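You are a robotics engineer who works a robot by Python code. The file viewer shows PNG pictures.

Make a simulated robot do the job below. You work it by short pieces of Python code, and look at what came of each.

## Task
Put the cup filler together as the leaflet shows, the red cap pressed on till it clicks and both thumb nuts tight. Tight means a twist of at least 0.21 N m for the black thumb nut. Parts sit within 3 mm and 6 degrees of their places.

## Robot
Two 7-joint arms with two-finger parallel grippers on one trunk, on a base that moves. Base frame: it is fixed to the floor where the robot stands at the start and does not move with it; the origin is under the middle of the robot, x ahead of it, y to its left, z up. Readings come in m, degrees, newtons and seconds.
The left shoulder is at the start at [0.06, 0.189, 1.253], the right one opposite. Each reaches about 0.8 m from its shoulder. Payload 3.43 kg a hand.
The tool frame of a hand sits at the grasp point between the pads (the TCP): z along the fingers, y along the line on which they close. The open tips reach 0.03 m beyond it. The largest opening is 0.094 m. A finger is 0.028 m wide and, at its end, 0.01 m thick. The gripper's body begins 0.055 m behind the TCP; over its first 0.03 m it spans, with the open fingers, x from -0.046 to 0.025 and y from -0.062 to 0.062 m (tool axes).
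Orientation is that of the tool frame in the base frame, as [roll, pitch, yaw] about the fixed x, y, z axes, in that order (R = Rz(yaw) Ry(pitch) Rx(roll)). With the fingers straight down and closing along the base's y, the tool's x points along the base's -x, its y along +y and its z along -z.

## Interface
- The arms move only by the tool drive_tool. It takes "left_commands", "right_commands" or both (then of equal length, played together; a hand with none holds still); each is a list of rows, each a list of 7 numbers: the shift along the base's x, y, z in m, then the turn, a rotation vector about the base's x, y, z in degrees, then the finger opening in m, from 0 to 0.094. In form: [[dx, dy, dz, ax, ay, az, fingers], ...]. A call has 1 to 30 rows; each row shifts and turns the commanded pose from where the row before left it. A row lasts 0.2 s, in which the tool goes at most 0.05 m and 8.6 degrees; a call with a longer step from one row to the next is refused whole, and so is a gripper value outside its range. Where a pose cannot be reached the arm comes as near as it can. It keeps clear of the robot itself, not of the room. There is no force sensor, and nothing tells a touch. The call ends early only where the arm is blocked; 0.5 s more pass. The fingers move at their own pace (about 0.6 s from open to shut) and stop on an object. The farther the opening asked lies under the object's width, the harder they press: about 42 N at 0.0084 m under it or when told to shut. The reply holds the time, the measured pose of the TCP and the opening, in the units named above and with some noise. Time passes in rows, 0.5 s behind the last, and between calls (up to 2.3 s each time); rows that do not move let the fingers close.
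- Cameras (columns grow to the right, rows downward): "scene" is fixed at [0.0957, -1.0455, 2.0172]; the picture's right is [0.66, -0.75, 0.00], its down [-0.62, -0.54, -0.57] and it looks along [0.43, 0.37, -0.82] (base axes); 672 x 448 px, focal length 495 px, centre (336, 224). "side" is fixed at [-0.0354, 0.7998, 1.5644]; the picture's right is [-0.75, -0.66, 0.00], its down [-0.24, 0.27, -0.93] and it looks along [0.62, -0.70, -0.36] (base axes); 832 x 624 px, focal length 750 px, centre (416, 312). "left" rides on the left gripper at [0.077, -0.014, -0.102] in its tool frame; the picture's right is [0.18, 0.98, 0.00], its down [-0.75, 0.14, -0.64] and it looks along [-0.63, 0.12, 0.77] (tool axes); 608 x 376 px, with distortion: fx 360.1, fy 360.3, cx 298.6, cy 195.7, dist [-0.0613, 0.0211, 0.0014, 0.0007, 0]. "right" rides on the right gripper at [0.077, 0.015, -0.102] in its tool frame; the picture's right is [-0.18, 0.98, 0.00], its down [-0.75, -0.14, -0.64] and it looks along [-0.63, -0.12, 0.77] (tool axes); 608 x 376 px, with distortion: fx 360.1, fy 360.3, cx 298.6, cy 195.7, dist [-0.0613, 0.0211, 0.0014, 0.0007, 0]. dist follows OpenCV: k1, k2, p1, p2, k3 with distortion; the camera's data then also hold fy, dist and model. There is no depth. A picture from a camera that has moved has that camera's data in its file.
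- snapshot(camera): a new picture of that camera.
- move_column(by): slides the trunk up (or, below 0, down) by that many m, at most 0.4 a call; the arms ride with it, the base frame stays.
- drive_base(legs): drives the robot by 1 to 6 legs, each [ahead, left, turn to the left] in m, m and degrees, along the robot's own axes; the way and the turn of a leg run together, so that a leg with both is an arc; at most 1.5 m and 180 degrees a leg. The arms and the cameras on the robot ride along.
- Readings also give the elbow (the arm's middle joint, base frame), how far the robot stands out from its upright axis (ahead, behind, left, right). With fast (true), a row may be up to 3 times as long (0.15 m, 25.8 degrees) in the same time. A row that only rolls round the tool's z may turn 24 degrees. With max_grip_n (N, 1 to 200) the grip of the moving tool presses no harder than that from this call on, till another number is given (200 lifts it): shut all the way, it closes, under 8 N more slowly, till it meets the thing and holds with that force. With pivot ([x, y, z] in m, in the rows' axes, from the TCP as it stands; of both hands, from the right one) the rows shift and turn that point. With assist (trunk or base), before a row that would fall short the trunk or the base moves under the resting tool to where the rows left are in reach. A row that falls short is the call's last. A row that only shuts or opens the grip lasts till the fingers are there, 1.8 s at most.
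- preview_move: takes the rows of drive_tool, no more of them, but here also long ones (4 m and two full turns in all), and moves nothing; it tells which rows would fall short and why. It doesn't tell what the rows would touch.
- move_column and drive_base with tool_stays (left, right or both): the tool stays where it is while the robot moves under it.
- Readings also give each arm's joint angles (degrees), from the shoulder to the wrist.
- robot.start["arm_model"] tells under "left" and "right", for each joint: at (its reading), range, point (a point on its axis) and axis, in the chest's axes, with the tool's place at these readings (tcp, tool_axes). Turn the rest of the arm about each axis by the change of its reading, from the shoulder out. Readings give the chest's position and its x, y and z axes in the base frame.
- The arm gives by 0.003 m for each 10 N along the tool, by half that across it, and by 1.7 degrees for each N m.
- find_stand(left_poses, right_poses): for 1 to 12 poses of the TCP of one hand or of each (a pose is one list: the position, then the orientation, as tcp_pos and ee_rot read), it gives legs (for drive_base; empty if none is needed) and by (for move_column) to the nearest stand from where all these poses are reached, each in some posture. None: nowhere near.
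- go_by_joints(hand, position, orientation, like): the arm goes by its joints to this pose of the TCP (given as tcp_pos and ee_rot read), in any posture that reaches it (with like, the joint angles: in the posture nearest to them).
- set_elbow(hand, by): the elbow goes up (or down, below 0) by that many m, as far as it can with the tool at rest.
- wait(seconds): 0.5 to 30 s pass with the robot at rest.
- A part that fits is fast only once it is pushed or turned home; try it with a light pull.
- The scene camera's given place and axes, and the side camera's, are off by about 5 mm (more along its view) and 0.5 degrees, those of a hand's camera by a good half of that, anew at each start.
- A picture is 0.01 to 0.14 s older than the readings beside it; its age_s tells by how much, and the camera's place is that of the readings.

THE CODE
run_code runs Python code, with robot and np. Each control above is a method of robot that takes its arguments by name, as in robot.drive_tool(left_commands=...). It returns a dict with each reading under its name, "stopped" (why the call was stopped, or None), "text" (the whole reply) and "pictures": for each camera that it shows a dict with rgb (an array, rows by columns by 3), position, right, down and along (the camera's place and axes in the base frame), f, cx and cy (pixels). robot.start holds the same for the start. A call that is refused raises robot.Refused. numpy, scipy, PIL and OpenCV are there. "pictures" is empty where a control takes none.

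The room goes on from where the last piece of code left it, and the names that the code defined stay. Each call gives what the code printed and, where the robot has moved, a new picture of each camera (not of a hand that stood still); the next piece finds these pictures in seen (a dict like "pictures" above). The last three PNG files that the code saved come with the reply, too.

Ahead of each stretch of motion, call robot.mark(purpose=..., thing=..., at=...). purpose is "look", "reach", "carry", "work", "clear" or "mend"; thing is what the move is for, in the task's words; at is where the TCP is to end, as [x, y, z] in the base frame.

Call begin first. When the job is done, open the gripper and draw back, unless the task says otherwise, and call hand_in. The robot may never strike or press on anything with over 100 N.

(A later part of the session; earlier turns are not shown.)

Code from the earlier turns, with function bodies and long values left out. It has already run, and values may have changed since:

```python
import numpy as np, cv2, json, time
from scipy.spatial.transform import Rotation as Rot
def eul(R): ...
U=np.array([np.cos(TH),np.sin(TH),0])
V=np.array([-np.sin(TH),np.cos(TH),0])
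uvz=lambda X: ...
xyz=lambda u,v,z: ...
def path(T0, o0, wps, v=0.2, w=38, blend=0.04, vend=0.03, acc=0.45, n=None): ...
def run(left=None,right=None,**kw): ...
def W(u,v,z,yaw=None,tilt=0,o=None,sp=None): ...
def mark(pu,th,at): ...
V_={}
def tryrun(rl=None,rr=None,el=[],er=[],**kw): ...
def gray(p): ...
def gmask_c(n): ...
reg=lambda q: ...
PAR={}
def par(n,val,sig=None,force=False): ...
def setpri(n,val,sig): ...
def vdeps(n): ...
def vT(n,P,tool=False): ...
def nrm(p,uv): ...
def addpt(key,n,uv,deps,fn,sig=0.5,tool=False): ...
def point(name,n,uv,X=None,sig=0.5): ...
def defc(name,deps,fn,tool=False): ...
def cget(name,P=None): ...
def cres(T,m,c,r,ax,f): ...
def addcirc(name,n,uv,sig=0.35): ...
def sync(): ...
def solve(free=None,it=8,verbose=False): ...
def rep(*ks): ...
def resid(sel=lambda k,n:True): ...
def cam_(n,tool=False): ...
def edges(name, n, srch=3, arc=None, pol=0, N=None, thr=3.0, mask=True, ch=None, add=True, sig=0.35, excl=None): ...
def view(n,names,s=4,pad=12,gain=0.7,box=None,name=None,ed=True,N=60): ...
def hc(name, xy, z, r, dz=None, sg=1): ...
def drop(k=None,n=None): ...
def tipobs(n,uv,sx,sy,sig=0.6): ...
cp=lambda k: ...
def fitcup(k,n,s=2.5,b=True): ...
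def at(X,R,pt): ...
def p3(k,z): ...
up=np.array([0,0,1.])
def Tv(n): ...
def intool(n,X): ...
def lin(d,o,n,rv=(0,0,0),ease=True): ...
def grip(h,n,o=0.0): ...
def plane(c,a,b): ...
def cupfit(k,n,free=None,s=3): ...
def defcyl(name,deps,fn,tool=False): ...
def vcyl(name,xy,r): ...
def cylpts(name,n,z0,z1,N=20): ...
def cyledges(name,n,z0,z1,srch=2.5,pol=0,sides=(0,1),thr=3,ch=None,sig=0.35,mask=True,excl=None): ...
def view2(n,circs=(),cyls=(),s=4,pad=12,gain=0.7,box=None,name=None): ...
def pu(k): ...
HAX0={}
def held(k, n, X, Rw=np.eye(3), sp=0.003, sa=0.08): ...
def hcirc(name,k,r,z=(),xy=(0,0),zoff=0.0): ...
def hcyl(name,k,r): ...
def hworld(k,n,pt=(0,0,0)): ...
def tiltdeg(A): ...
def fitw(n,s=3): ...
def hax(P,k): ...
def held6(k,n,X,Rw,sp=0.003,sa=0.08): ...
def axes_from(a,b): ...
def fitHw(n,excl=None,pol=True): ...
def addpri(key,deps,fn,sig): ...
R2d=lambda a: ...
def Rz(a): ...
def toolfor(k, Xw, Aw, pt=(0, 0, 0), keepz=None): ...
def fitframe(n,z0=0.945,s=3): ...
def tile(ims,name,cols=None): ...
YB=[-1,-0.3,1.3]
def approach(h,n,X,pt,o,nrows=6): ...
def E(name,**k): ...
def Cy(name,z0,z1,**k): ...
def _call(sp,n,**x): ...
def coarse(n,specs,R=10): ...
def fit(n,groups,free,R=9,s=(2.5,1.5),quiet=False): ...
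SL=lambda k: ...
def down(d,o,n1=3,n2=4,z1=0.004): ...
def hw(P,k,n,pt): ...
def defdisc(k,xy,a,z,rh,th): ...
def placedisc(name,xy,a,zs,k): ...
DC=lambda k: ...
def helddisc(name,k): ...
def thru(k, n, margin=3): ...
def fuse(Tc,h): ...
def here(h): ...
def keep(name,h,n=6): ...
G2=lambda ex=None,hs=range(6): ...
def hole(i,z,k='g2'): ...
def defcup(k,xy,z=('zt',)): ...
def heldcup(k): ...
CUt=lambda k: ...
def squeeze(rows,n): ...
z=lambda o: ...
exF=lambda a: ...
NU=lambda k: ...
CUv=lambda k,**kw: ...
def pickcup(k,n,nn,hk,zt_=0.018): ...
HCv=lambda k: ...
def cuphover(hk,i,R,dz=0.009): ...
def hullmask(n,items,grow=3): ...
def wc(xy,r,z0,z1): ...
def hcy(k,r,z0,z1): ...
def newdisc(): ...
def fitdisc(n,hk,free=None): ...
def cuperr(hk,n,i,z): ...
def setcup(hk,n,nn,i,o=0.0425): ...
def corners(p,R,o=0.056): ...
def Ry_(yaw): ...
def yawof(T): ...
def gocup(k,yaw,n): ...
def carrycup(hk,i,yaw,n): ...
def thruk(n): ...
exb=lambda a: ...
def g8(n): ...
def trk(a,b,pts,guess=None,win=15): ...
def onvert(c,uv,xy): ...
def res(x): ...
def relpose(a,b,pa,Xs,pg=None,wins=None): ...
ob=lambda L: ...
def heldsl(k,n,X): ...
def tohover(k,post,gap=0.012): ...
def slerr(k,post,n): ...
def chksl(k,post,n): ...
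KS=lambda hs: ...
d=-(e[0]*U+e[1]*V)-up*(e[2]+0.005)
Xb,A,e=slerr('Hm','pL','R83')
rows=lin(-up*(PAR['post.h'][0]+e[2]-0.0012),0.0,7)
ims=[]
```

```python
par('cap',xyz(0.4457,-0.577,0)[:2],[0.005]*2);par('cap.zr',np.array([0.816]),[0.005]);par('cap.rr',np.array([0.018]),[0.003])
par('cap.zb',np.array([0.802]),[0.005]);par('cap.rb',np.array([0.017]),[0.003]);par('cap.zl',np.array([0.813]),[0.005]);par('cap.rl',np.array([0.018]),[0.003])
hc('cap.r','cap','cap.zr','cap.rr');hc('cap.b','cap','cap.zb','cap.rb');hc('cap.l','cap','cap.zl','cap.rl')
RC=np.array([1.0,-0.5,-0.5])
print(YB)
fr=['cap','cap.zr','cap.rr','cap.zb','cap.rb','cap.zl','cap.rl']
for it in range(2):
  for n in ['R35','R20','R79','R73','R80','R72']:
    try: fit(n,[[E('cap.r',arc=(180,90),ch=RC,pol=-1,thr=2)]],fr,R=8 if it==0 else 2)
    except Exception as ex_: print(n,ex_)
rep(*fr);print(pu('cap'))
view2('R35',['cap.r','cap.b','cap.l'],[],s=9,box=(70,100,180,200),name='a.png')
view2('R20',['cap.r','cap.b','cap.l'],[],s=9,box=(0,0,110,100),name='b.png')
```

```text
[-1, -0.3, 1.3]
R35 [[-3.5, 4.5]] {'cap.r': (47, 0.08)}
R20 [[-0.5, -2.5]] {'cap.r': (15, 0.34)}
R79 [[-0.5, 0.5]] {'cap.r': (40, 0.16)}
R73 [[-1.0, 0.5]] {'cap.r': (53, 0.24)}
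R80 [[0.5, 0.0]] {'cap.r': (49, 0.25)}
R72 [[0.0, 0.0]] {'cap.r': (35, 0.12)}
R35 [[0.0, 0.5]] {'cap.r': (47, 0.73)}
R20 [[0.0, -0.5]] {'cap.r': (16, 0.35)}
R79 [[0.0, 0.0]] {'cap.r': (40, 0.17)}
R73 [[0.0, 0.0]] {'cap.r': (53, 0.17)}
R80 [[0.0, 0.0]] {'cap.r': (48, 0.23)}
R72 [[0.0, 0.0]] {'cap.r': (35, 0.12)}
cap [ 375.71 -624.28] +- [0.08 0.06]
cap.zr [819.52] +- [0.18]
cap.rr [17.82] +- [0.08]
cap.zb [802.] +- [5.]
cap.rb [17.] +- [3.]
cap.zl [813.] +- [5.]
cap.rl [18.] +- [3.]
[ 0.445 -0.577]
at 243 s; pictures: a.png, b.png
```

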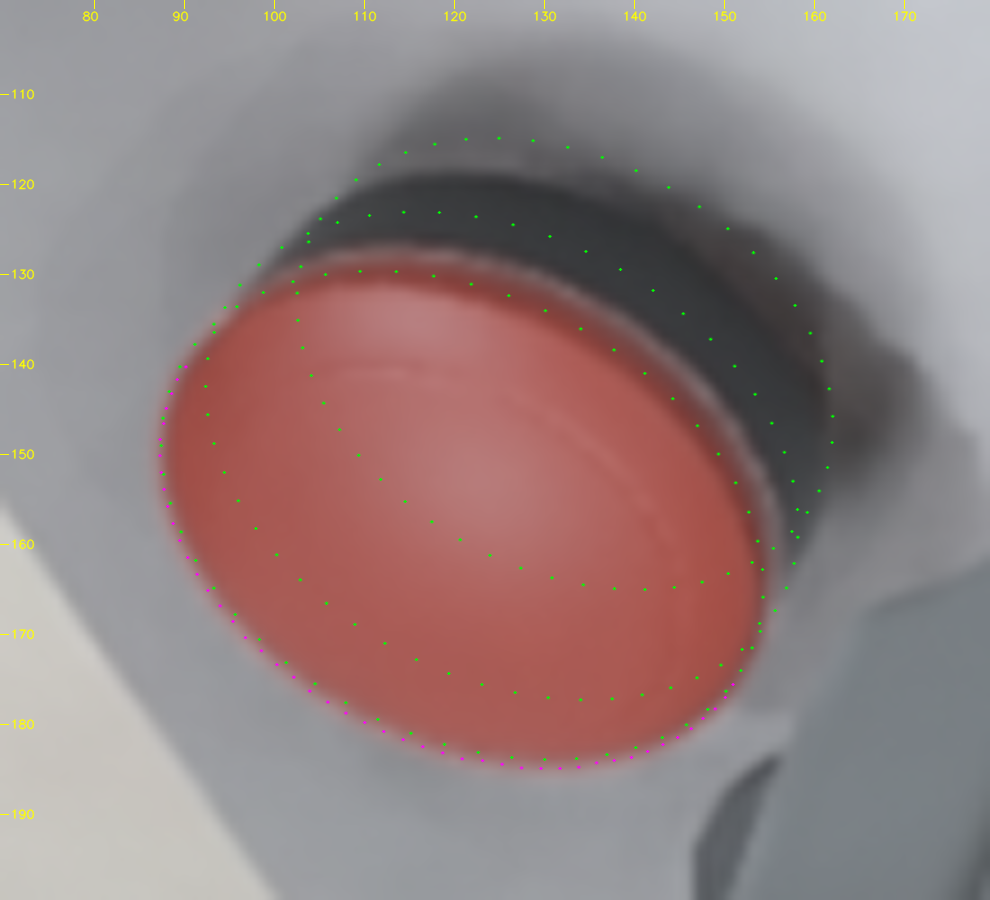

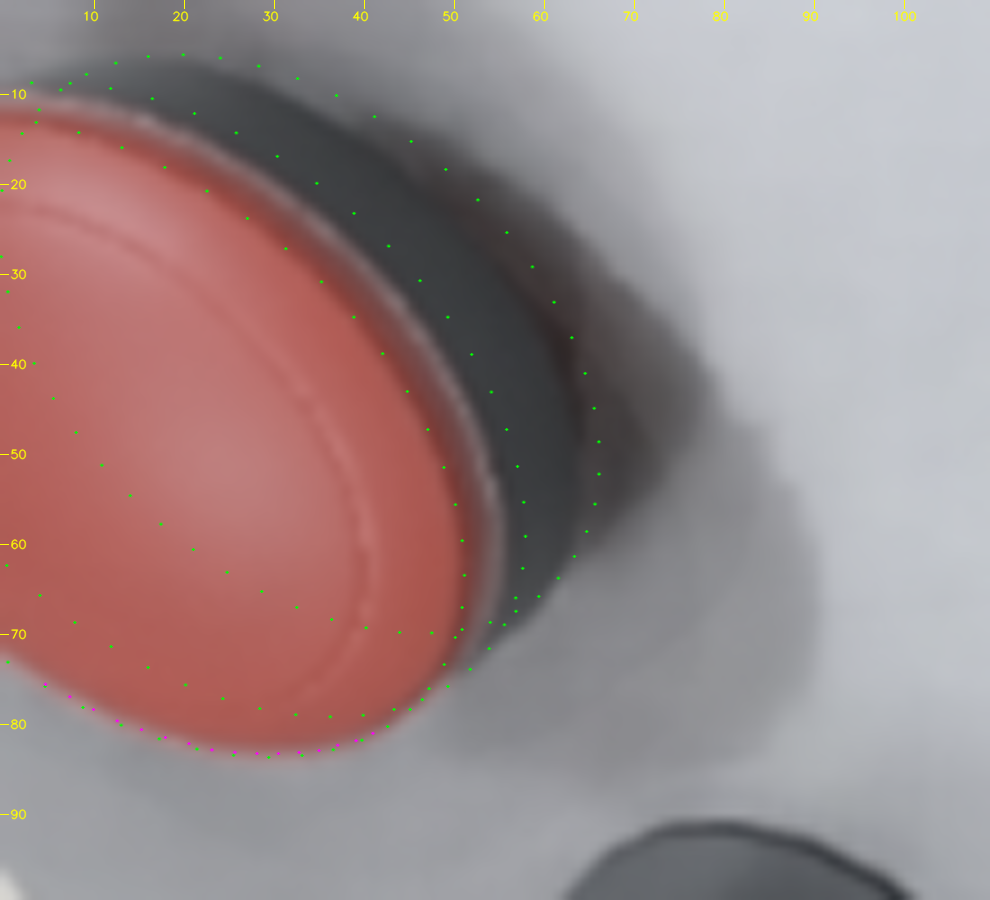

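```python
PAR['cap.zb'][:]=0.807;PAR['cap.zl'][:]=0.8165
for n in ['R35','R20']: fit(n,[[E('cap.b',arc=(0,75),pol=1,thr=1.5)],[E('cap.l',arc=(0,70),ch=RC,pol=-1,thr=2)]],fr+['vd.'+n],R=3)
rep(*fr)
T0=Tv('R84');p0=T0[:3,3]
mark('clear','grey sleeve',p0+up*0.06)
run(right=[z(0.032)]);keep('R85','right')
T0=here('right');p0=T0[:3,3]
u,v=pu('cap')
rows=path(T0,0.032,[(p0+up*0.072,None,0.032),W(0.50,-0.635,1.04,-90,0,0.05),W(u,v-0.002,0.96,-90,0,0.056),W(u,v-0.002,0.872,-90,0,0.056)],v=0.22,blend=0.035)
mark('reach','red cap',xyz(u,v-0.002,0.836));print(len(rows))
tryrun(None,rows)
keep('R86','right')
fit('R86',[[E('cap.r',arc=(180,90),ch=RC,pol=-1,thr=2),E('cap.l',arc=(0,70),ch=RC,pol=-1,thr=2),E('cap.b',arc=(0,60),pol=1,thr=1.5)]],fr+['vd.R86'],R=4)
rep(*fr);X=p3('cap',PAR['cap.zr'][0]);print(intool('R86',X))
view2('R86',['cap.r','cap.b','cap.l'],[],s=6,box=(190,20,400,200),name='a.png')
view2('R85',['pL.t','pL.b'],[],s=5,box=(200,50,400,230),name='b.png')
```

```text
R35 [[1.5, -1.0], [-1.0, 1.5]] {'cap.b': (33, 0.5), 'cap.l': (29, 0.4)}
R20 [[2.0, -0.5], [-0.5, -0.5]] {'cap.b': (24, 0.43), 'cap.l': (24, 0.61)}
cap [ 375.72 -624.35] +- [0.08 0.05]
cap.zr [819.59] +- [0.16]
cap.rr [17.75] +- [0.07]
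cap.zb [806.27] +- [0.3]
cap.rb [17.74] +- [0.13]
cap.zl [814.87] +- [0.32]
cap.rl [16.67] +- [0.17]
11
right uvz [ 0.4441 -0.5791  0.8733] rot [  0.05  -0.2  -89.86] open 0.0563 q [32.8, 26.0, 63.3, 109.1, 0.2, -18.6, 55.9] chest [0.2059, -0.3155, 1.2356]
R86 [[0.5, 0.5]] {'cap.r': (57, 0.16), 'cap.l': (43, 0.27), 'cap.b': (34, 0.25)}
cap [ 375.74 -624.37] +- [0.07 0.05]
cap.zr [819.68] +- [0.15]
cap.rr [17.73] +- [0.06]
cap.zb [806.36] +- [0.27]
cap.rb [17.76] +- [0.11]
cap.zl [816.] +- [0.24]
cap.rl [17.4] +- [0.12]
[0.0022 0.001  0.0525]
at 247 s; pictures: scene, right, side, a.png, b.png
```

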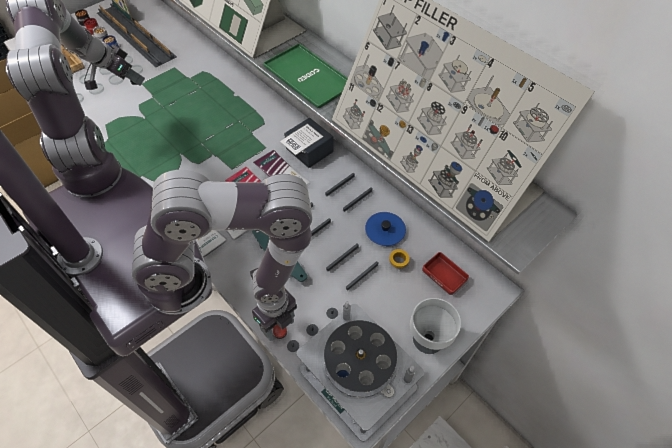

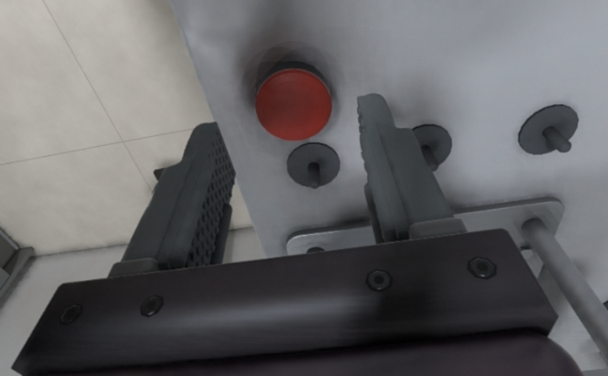

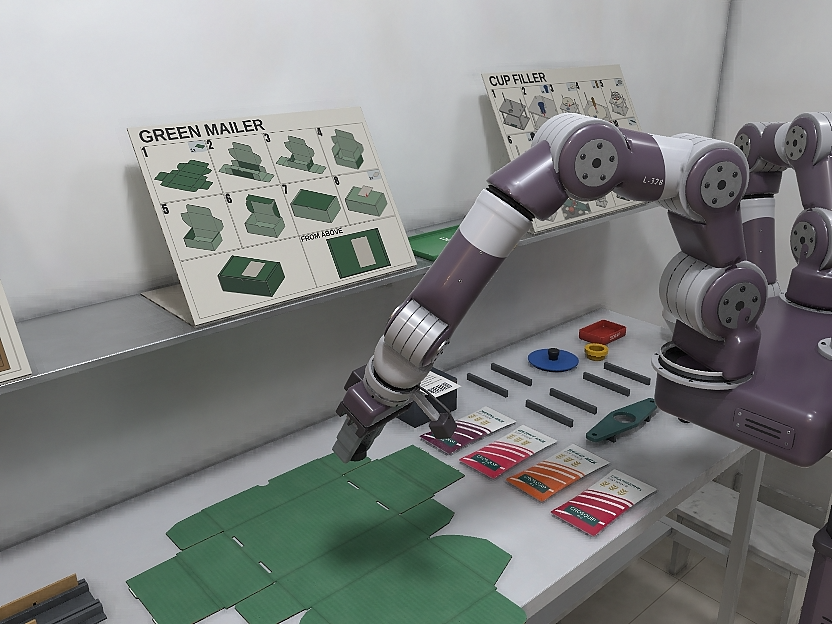

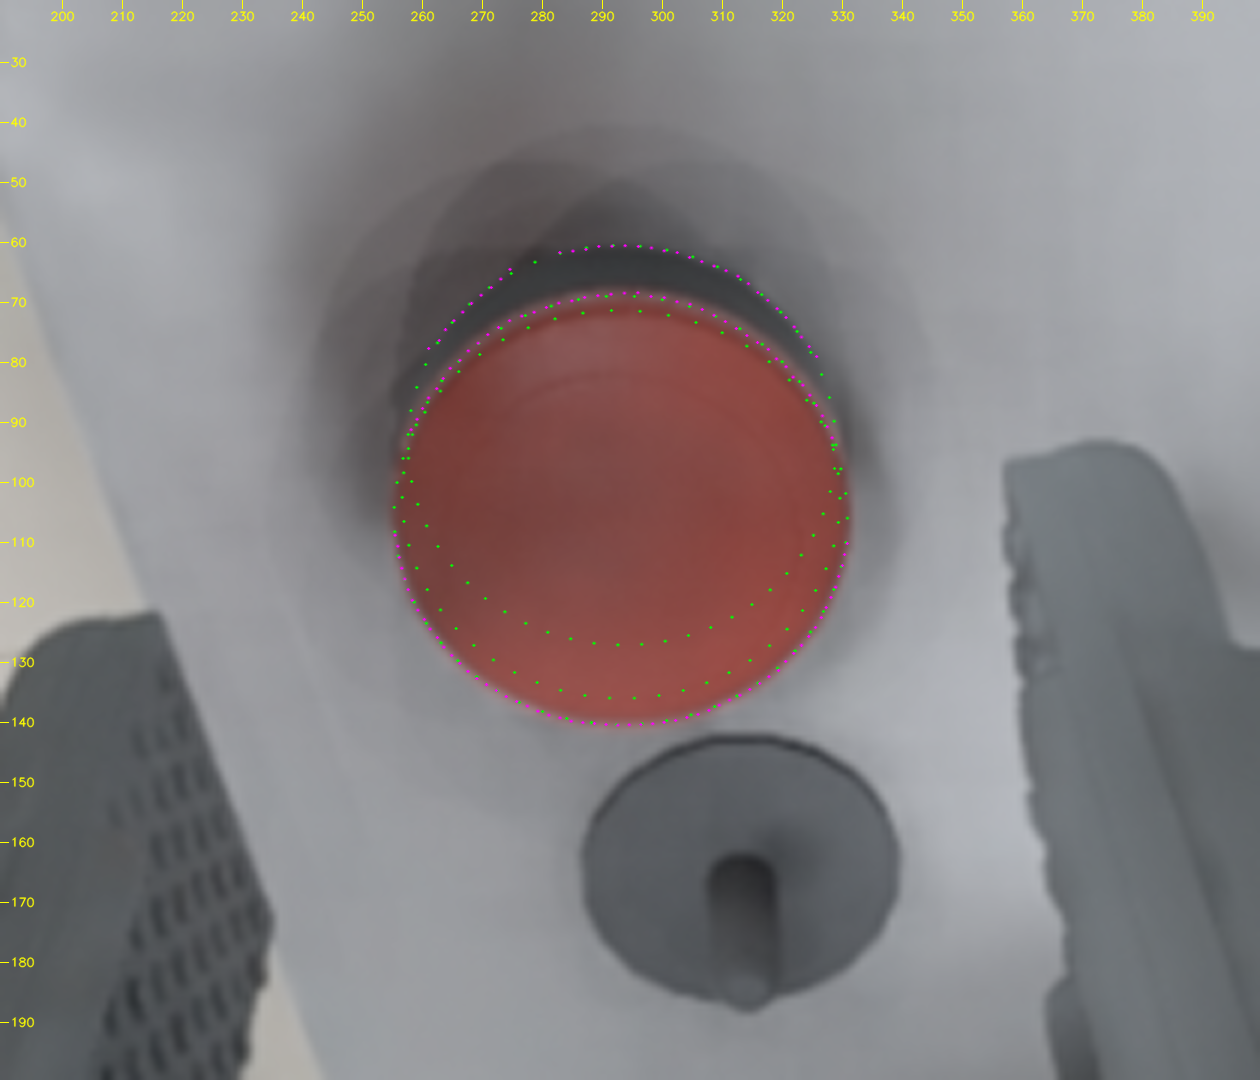

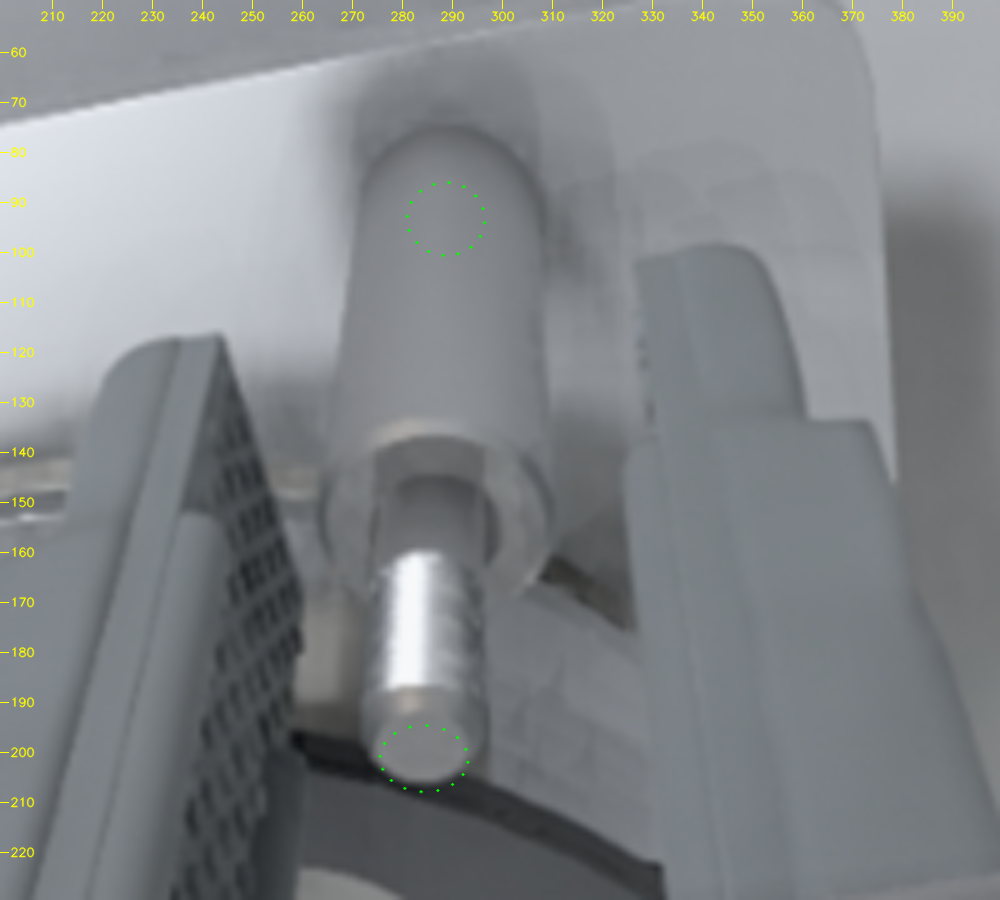

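```python
rows=approach('right','R86',X,(0.0,0,0.0150),0.05,5)
tryrun(None,rows)
keep('R87','right')
CAPS=lambda k:[E(k+'.r',arc=(180,90),ch=RC,pol=-1,thr=2),E(k+'.l',arc=(0,70),ch=RC,pol=-1,thr=2),E(k+'.b',arc=(0,60),pol=1,thr=1.5)]
fit('R87',[CAPS('cap')],fr+['vd.R86','vd.R87'],R=4)
rep(*fr);X=p3('cap',PAR['cap.zr'][0]);qq=intool('R87',X);print(qq)
assert abs(qq[1])<0.002 and abs(qq[0])<0.003 and abs(qq[2]-0.015)<0.003
grip('right',42)
keep('R88','right')
held('Hr','R88',p3('cap',0.8002),np.eye(3),0.0015,0.02)
for s,r_,z_ in (('r','cap.rr','cap.zr'),('l','cap.rl','cap.zl'),('b','cap.rb','cap.zb')): hcirc('Hr.'+s,'Hr',r_,z_,zoff=-0.8002)
fit('R88',[CAPS('Hr')],['Hr'],R=4);rep('Hr');print(hworld('Hr','R88'))
view2('R88',['Hr.r','Hr.b','Hr.l'],[],s=6,box=(190,60,400,240),name='a.png')
```

```text
right uvz [ 0.4458 -0.5775  0.8336] rot [ -0.02  -0.2  -89.9 ] open 0.0505 q [32.0, 34.6, 65.4, 100.8, 0.4, -20.9, 56.6] chest [0.2061, -0.3155, 1.2356]
R87 [[-1.5, -0.5]] {'cap.r': (60, 0.2), 'cap.l': (52, 0.45), 'cap.b': (39, 0.4)}
cap [ 375.74 -624.37] +- [0.07 0.04]
cap.zr [819.69] +- [0.15]
cap.rr [17.72] +- [0.06]
cap.zb [806.46] +- [0.25]
cap.rb [17.77] +- [0.1]
cap.zl [815.82] +- [0.21]
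cap.rl [17.35] +- [0.1]
[ 0.0008 -0.0015  0.0139]
grip right 0.0345
R88 [[0.5, -2.5]] {'Hr.r': (44, 0.19), 'Hr.l': (44, 0.5), 'Hr.b': (30, 0.43)}
Hr [  0.95   0.09  32.95 -18.68  -5.57] +- [0.27 0.16 0.3  7.72 9.85]
(array([ 0.3766, -0.6228,  0.8012]), array([[ 1.    ,  0.0001, -0.0056],
       [ 0.0001,  0.9998,  0.0187],
       [ 0.0056, -0.0187,  0.9998]]))
at 249 s; pictures: scene, right, side, a.png
```

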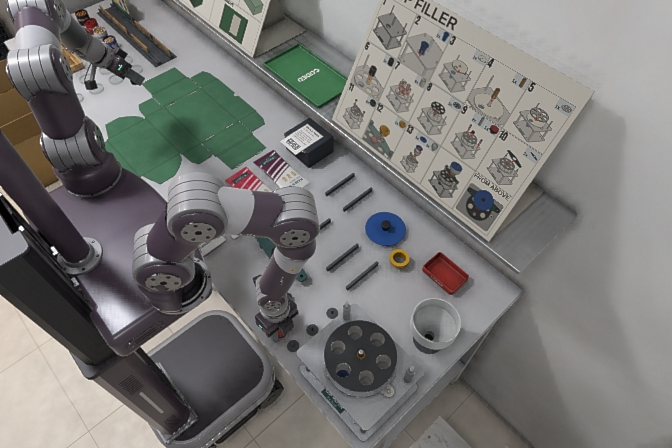

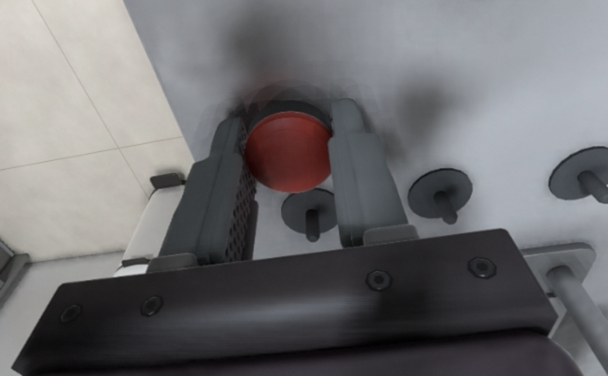

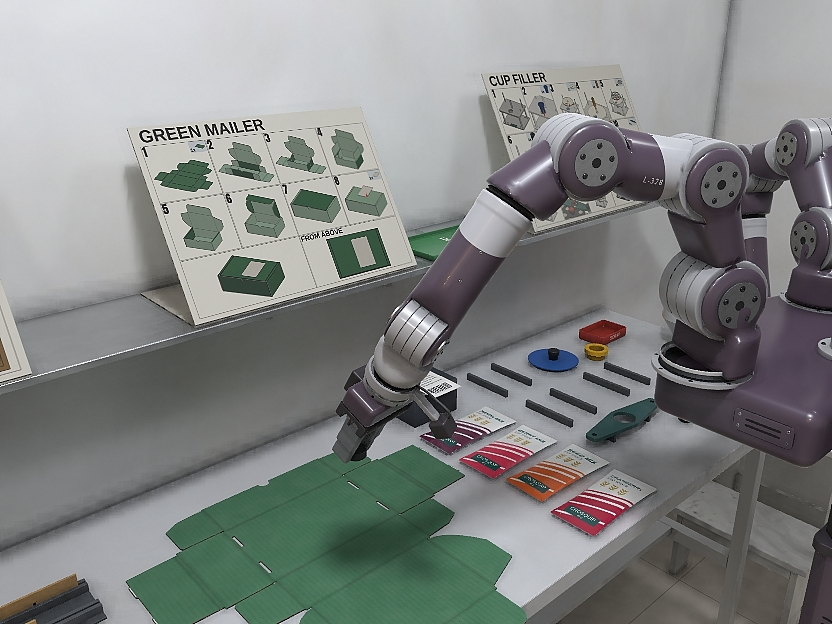

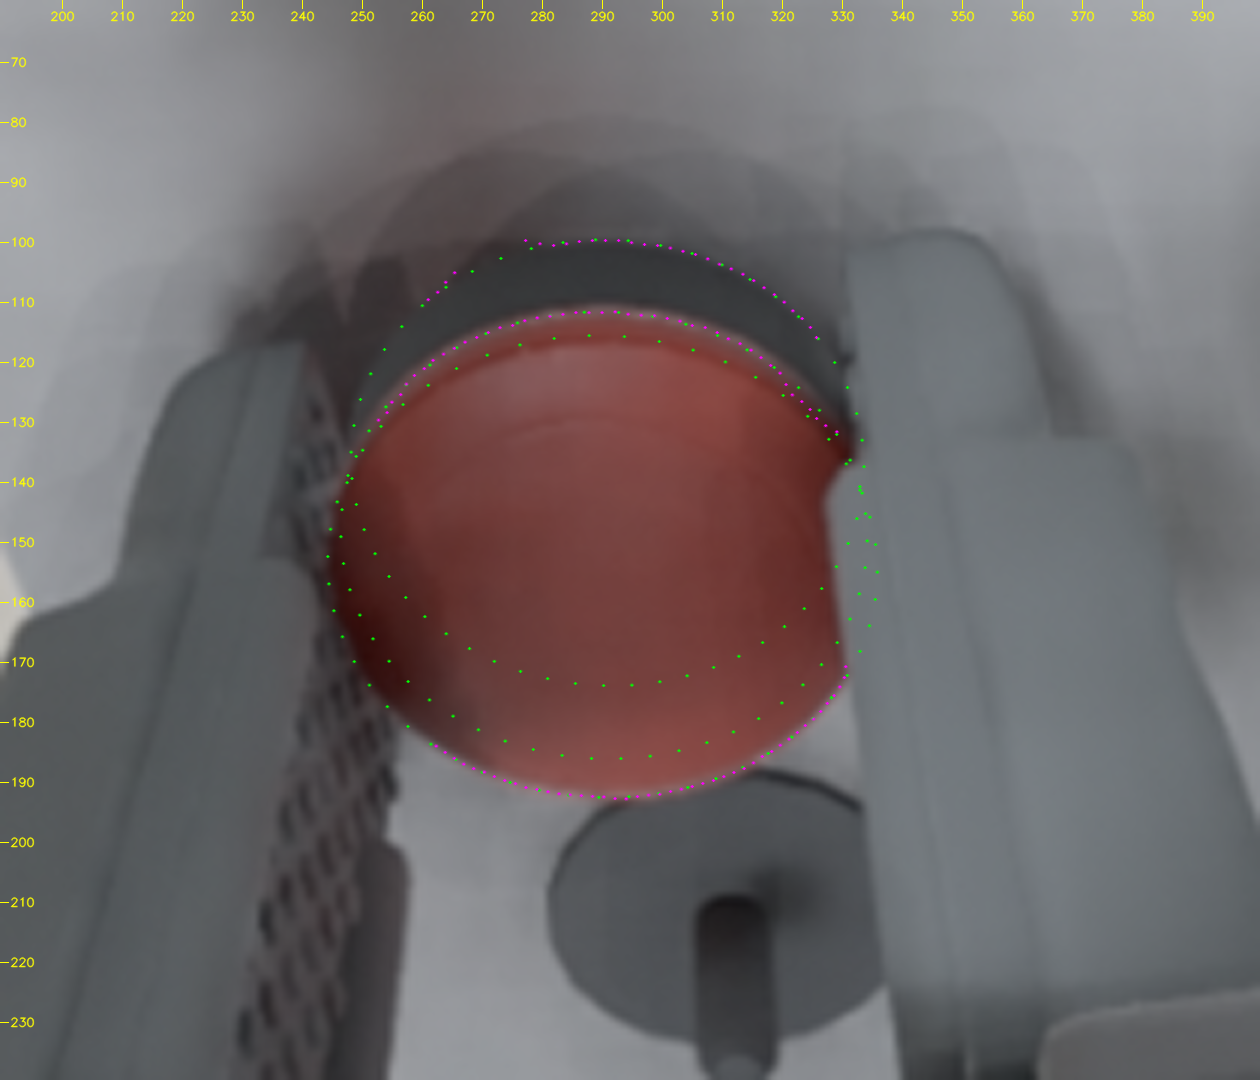

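```python
def upright(k,Xt,pt=(0,0,0),yaw=-90,frac=1.0):
    A=hax(PAR,k);R0=Ry_(yaw);ax=np.cross(R0@A[:,2],up)*frac;R=Rot.from_rotvec(ax).as_matrix()@R0
    return Xt-R@(PAR[k][:3]+A@np.asarray(pt,float)),R
SHT=cget('sh.t')[0]
P,R=upright('Hr',SHT+up*0.009,frac=0.0);print(uvz(P),eul(R))
T0=Tv('R88');p0=T0[:3,3]
rows=path(T0,0.0,[(p0+up*0.14,None,0.0),(xyz(0.465,-0.655,1.05),None,0.0),(P+up*0.022,R,0.0),(P,R,0.0)],v=0.22,blend=0.04)
print(len(rows));mark('carry','red cap',P-up*0.026)
tryrun(None,rows,max_grip_n=42)
keep('R89','right')
fit('R89',[CAPS('Hr')],['Hr'],R=3);rep('Hr')
fit('R89',[KS([0,1,2,3,4,5])+[E('K.rim',arc=(180,115),pol=1)]],['vd.R89'],R=4)
def caperr(n):
    Xb,A=hworld('Hr',n);e=uvz(Xb)-uvz(cget('sh.t')[0]);t=A[:,2]
    print(n,'cap bottom-shaft top (mm)',np.round(e*1e3,2),'tilt u,v deg',np.round(np.degrees([t@U,t@V]),2));return Xb,A,e
caperr('R89')
view2('R89',['Hr.r','Hr.b','Hr.l','sh.t','K.rim']+['K.h%d'%i for i in range(6)],[],s=3,box=(60,0,560,300),name='a.png')
```

```text
[ 0.5124 -0.7963  1.0263] [180.    0.   83.4]
12
right uvz [ 0.5148 -0.7978  1.0259] rot [  0.1    0.02 -89.92] open 0.0345 q [54.8, 26.2, 26.2, 97.2, 0.3, 30.3, 34.0] chest [0.2058, -0.316, 1.2356]
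R89 [[0.0, 0.0]] {'Hr.r': (43, 0.22), 'Hr.l': (44, 0.41), 'Hr.b': (38, 0.34)}
Hr [  0.82   0.12  33.01 -26.17  -8.72] +- [0.18 0.12 0.21 5.45 7.48]
R89 [[0.5, 0.5]] {'K.h0': (39, 0.76), 'K.h2': (12, 0.52), 'K.h3': (32, 0.44), 'K.rim': (73, 0.17)}
R89 cap bottom-shaft top (mm) [ 2.16 -1.52  8.17] tilt u,v deg [-0.79  1.18]
at 252 s; pictures: scene, right, side, a.png
```

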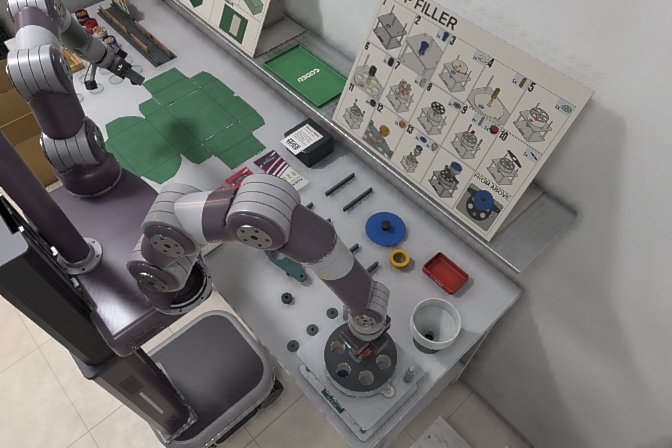

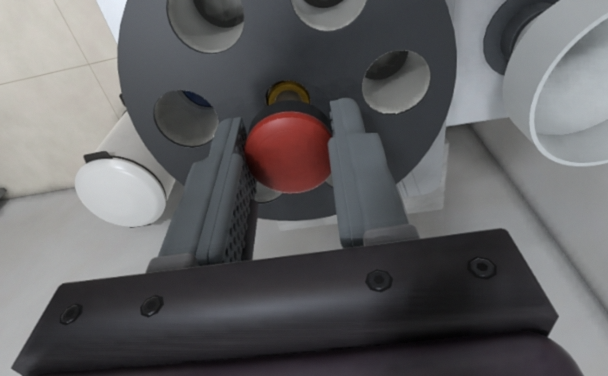

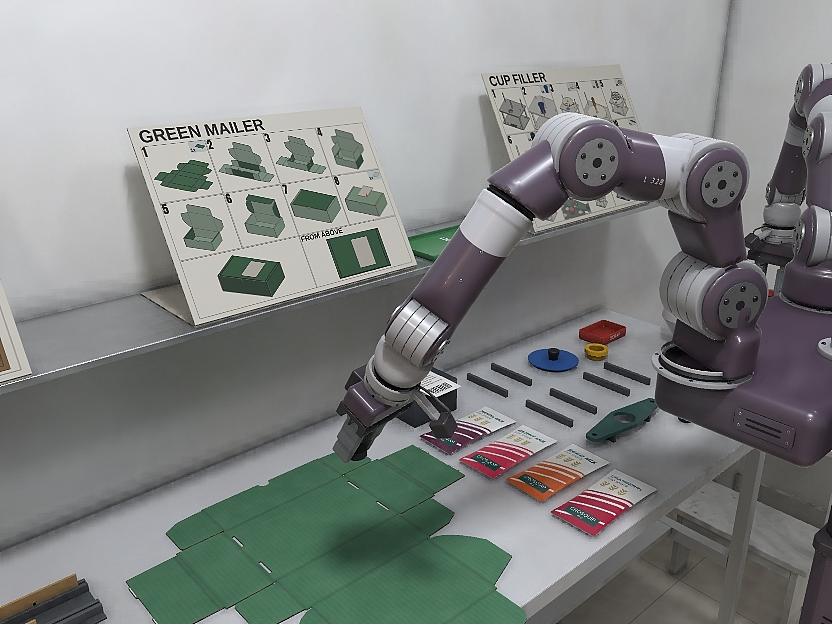

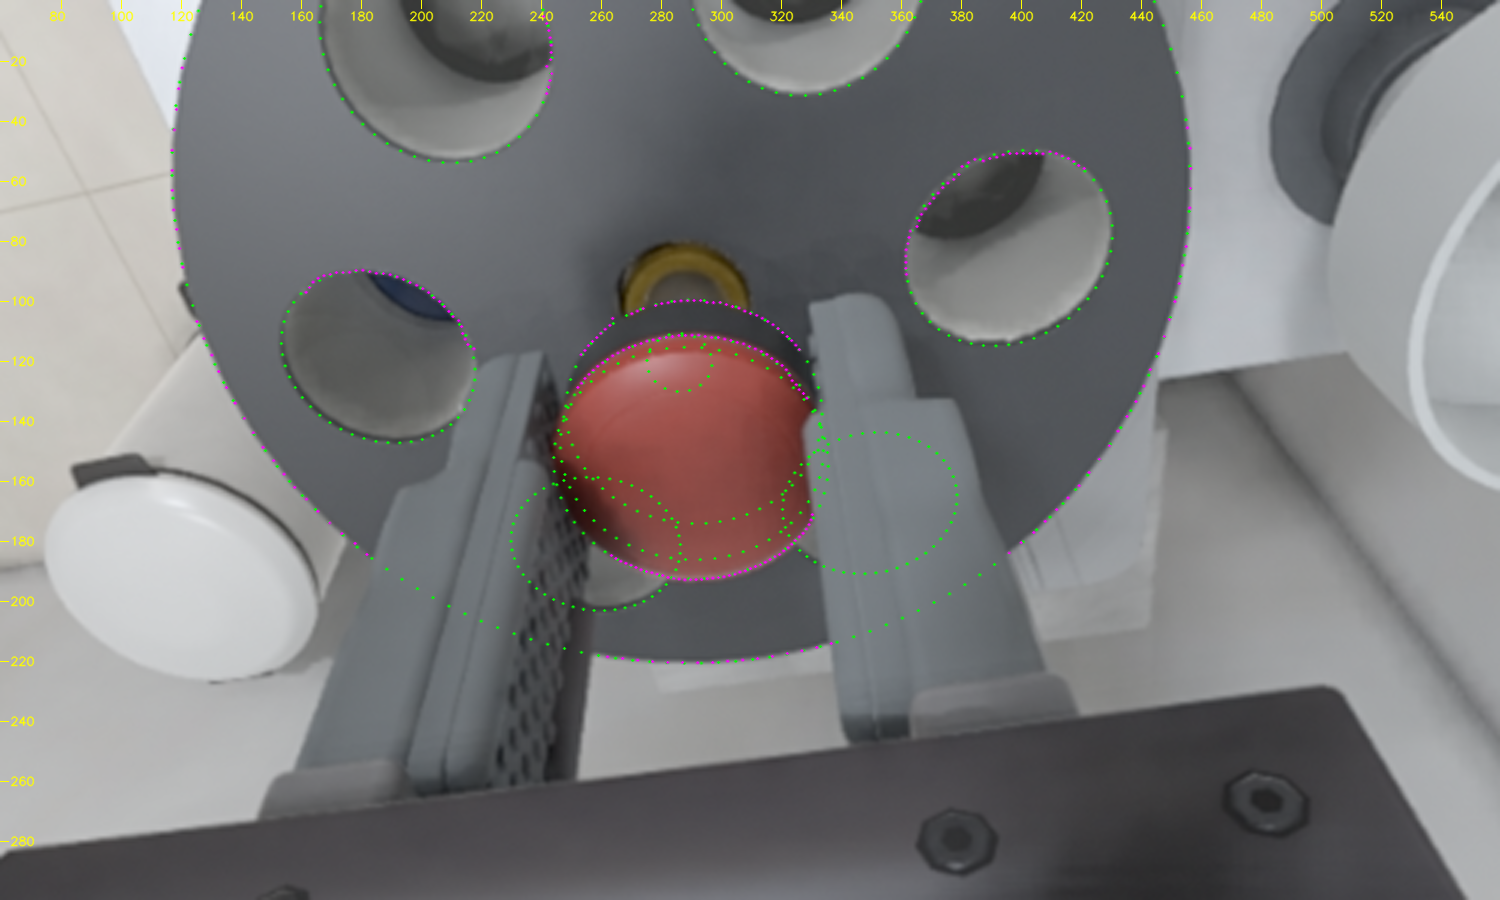

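```python
held('Hr0','R87',p3('cap',0.8002),np.eye(3),0.0015,0.02)
for s,r_,z_ in (('r','cap.rr','cap.zr'),('l','cap.rl','cap.zl'),('b','cap.rb','cap.zb')): hcirc('Hr0.'+s,'Hr0',r_,z_,zoff=-0.8002)
fit('R87',[CAPS('Hr0')],['Hr0'],R=2);rep('Hr0');print(intool('R87',p3('cap',0.8002)));drop('Hr0.r');drop('Hr0.l');drop('Hr0.b')
for n in ('R87','R88'): print(np.round(Tv(n)[:3,:3].T@up,4),uvz(Tv(n)[:3,3]))
a=[cv2.resize((255*(np.clip(V_[n]['rgb'],0,255)/255.)**0.6).astype(np.uint8)[75:205,235:345],None,fx=5,fy=5,interpolation=cv2.INTER_CUBIC) for n in('R87','R88','R89')]
tile(a,'a.png')
defc('sh.f',['sh','zd','sh.r'],lambda P:(np.r_[P['sh'],P['zd'][0]+0.0495],P['sh.r'][0],None))
view2('R89',['sh.f','b2.to'],[],s=12,box=(255,70,325,115),name='b.png');rep('sh.r','sh.rt','br.ri','br.ro')
```

```text
R87 [[0.0, 0.0]] {'Hr0.r': (60, 0.15), 'Hr0.l': (52, 0.32), 'Hr0.b': (37, 0.32)}
Hr0 [  0.54  -1.35  33.63 -13.6   -7.91] +- [0.22 0.15 0.26 7.17 9.27]
[ 0.0009 -0.0015  0.0334]
[-0.0032 -0.0005 -1.    ] [ 0.4465 -0.5778  0.8336]
[-0.0045 -0.0011 -1.    ] [ 0.4457 -0.5762  0.8342]
sh.r [5.93] +- [0.02]
sh.rt [4.84] +- [0.03]
br.ri [6.79] +- [0.05]
br.ro [9.98] +- [0.04]
at 252 s; pictures: a.png, b.png
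```

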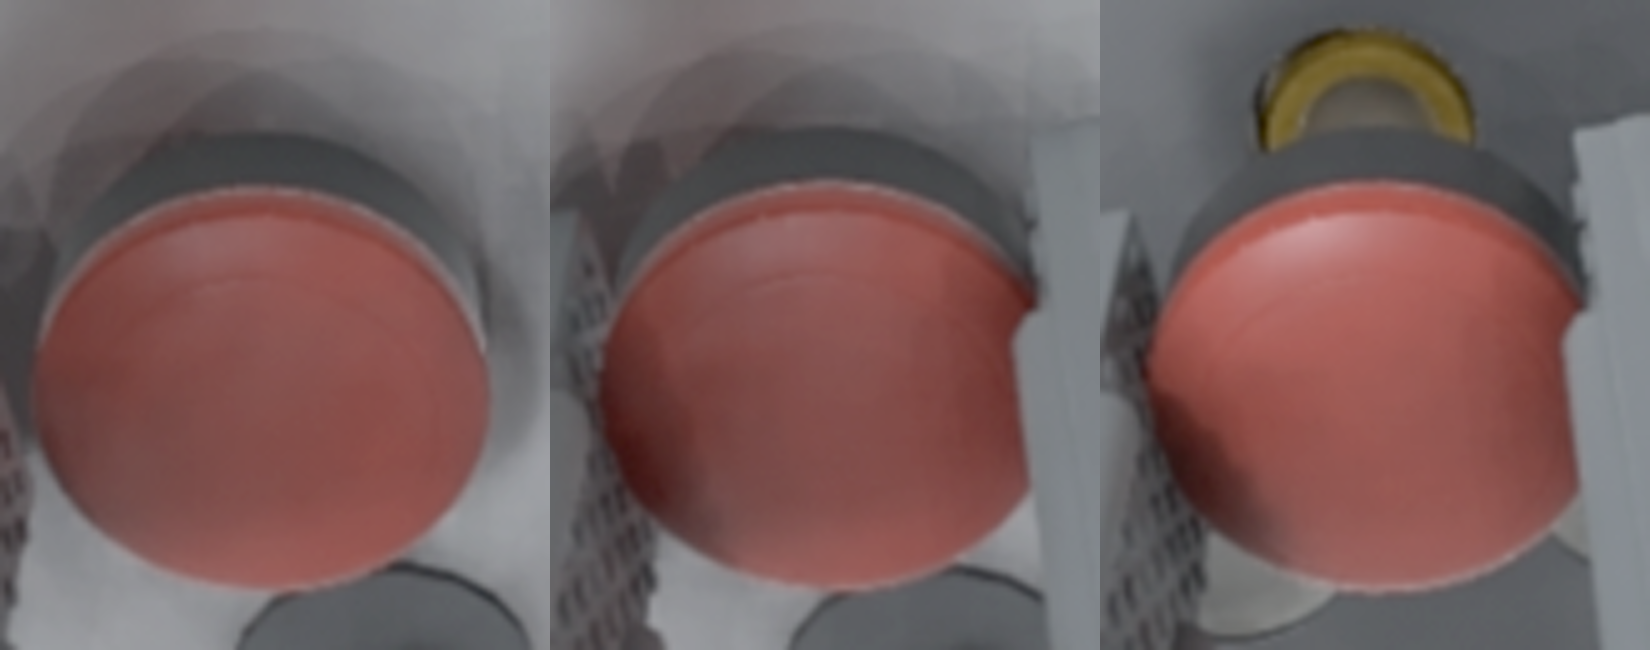

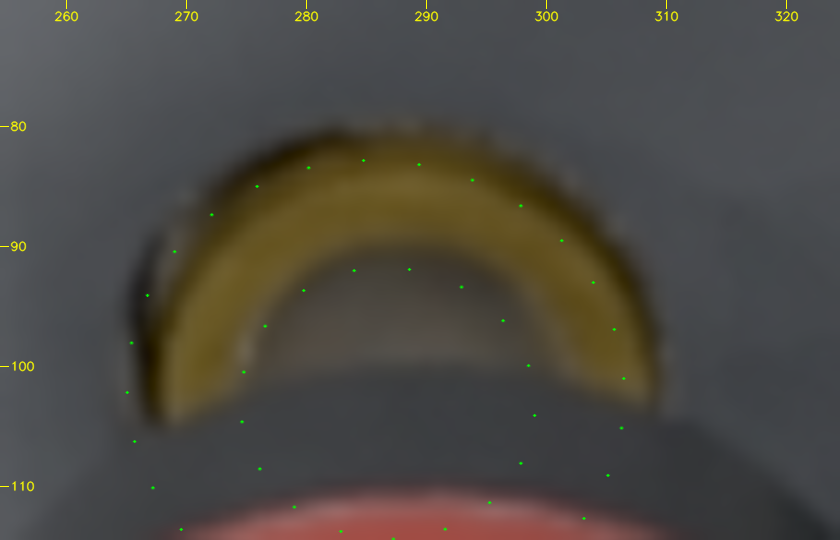

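```python
setpri('Hr',np.r_[PAR['Hr'][:3],0,0],[0.002]*3+[0.002]*2);solve(['Hr']);rep('Hr')
fit('R89',[KS([0,3])+[E('K.rim',arc=(180,115),pol=1)]],['vd.R89'],R=2)
solve();Xb,A,e=caperr('R89');print(pu('K'),pu('sh'))
d=-(e[0]*U+e[1]*V)-up*(e[2]-0.002)
rows=lin(d*[1,1,0]-up*0.003,0.0,2,ease=False)+lin(up*(d[2]+0.003),0.0,1,ease=False)
tryrun(None,rows,max_grip_n=42)
keep('R90','right')
def capview(n):
    fit(n,[KS([0,3])+[E('K.rim',arc=(180,115),pol=1)]],['vd.'+n],R=5)
    return caperr(n)
Xb,A,e=capview('R90')
view2('R90',['Hr.r','Hr.b','Hr.l','sh.t','K.rim']+['K.h%d'%i for i in range(6)],[],s=3,box=(60,0,560,300),name='a.png')
```

```text
Hr [ 1.5   0.01 32.41 -2.53 -0.06] +- [0.12 0.05 0.18 1.89 1.94]
R89 [[0.0, 0.0]] {'K.h0': (39, 0.76), 'K.h3': (32, 0.44), 'K.rim': (73, 0.17)}
R89 cap bottom-shaft top (mm) [ 1.8  -0.79  8.7 ] tilt u,v deg [-0.15 -0.16]
[ 0.5126 -0.7947] [ 0.5126 -0.7954]
right uvz [ 0.5108 -0.7968  1.0194] rot [  0.06   0.1  -89.97] open 0.0345 q [55.0, 26.7, 26.8, 97.3, 0.3, 29.2, 33.7] chest [0.2059, -0.3182, 1.2357]
R90 [[-1.5, 1.0]] {'K.h0': (39, 0.53), 'K.h3': (29, 0.42), 'K.rim': (72, 0.25)}
R90 cap bottom-shaft top (mm) [-0.97  0.36  2.41] tilt u,v deg [-0.15 -0.22]
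at 253 s; pictures: scene, right, side, a.png
```

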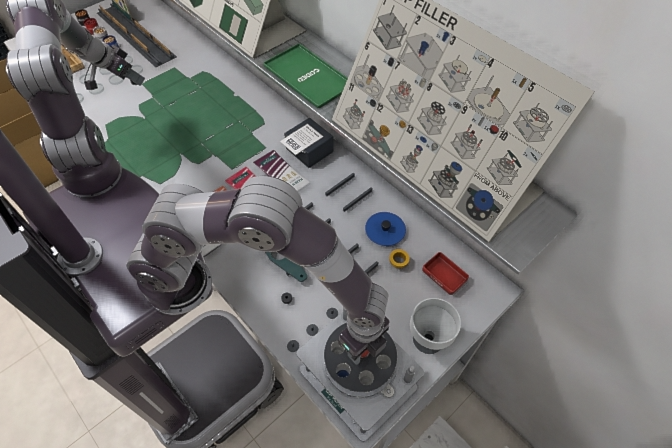

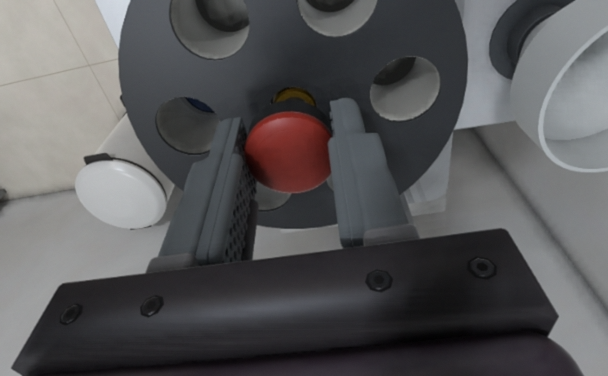

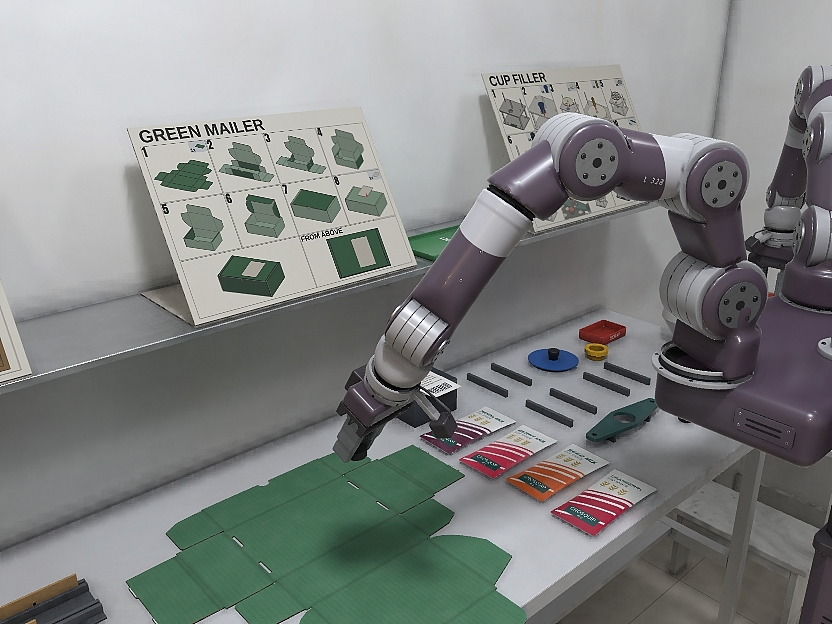

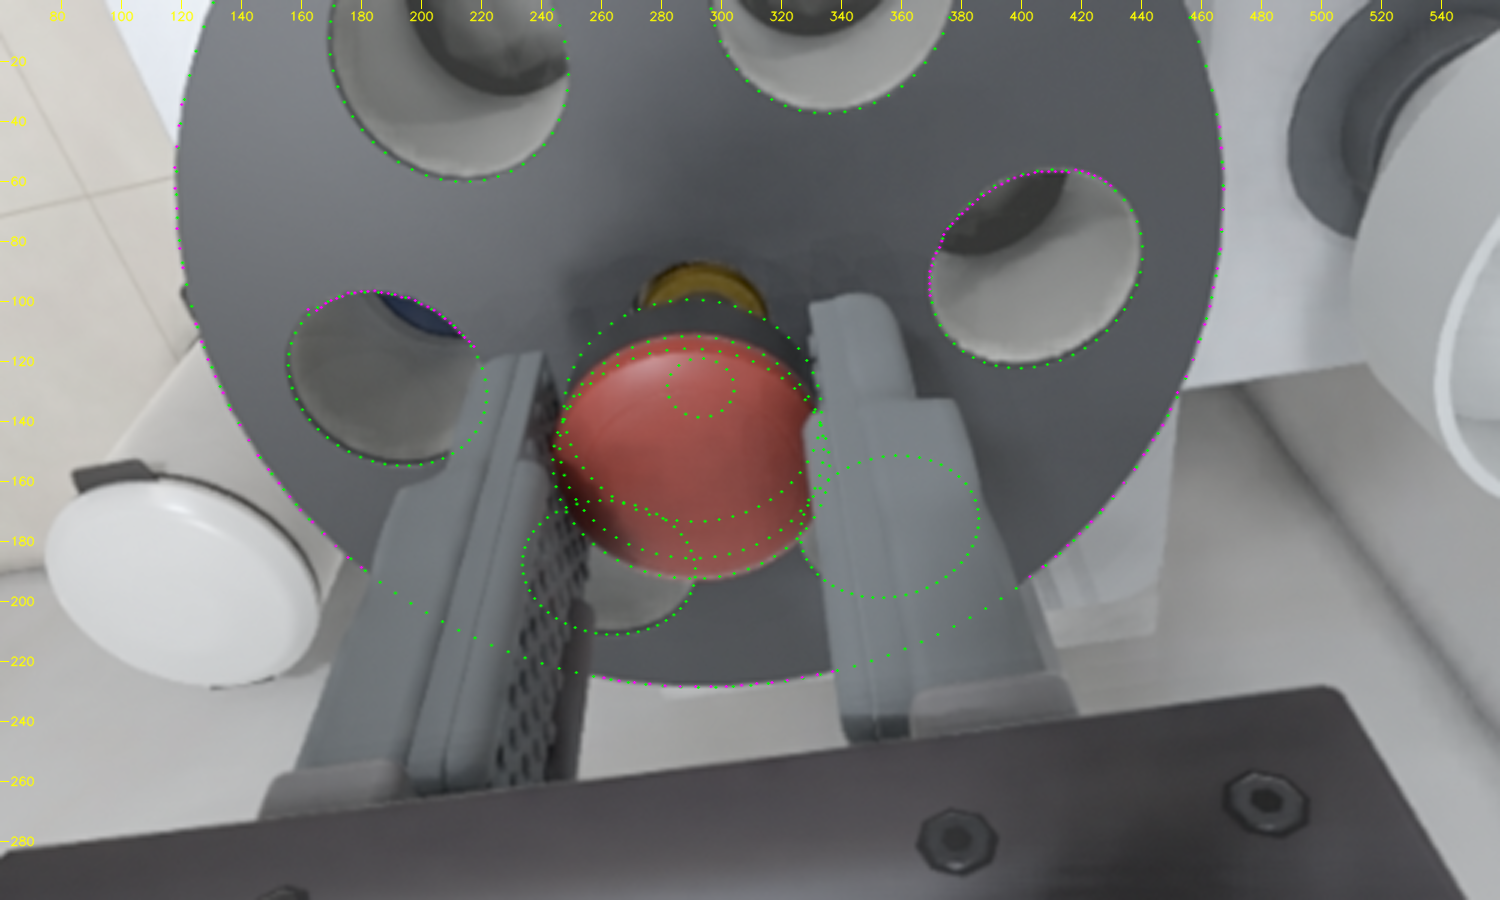

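```python
ZC=[uvz(Tv('R90')[:3,3])[2]]
mark('work','red cap',Tv('R90')[:3,3]-up*0.0195)
rows=lin(0.0008*U-0.0002*V-up*0.0005,0.0,1,ease=False)+lin(-up*0.0075,0.0,3,ease=False)
tryrun(None,rows,max_grip_n=42)
keep('R91','right')
def capinhand(n):
    k='Hr'+n;par(k,PAR['Hr'].copy(),[0.003]*3+[0.002]*2,force=True);HAX0[k]=HAX0['Hr']
    for s,r_,z_ in (('r','cap.rr','cap.zr'),('l','cap.rl','cap.zl'),('b','cap.rb','cap.zb')): hcirc(k+'.'+s,k,r_,z_,zoff=-0.8002)
    fit(n,[CAPS(k)],[k],R=5);print('slip mm',np.round((PAR[k]-PAR['Hr'])*1e3,2));Xb,A=hworld(k,n);print(' true bottom-shaft top',np.round((uvz(Xb)-uvz(cget('sh.t')[0]))*1e3,2))
    for s in 'rlb': drop(k+'.'+s)
Xb,A,e=capview('R91');capinhand('R91')
view2('R91',['Hr.r','Hr.b','Hr.l','sh.t','K.rim']+['K.h%d'%i for i in range(6)],[],s=3,box=(60,0,560,300),name='a.png')
```

```text
right uvz [ 0.5132 -0.796   1.0121] rot [  0.1    0.07 -89.98] open 0.0345 q [54.9, 27.6, 27.3, 97.0, 0.3, 28.1, 33.8] chest [0.2059, -0.3182, 1.2357]
R91 [[2.0, -0.5]] {'K.h0': (41, 0.61), 'K.h3': (31, 0.49), 'K.rim': (72, 0.26)}
R91 cap bottom-shaft top (mm) [-0.39  0.42 -5.14] tilt u,v deg [-0.17 -0.19]
R91 [[0.0, 0.0]] {'HrR91.r': (44, 0.34), 'HrR91.l': (44, 0.44), 'HrR91.b': (19, 0.68)}
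slip mm [ 0.06 -0.   -0.1  -0.97 -0.13]
 true bottom-shaft top [-0.4   0.48 -5.04]
at 255 s; pictures: scene, right, side, a.png
```

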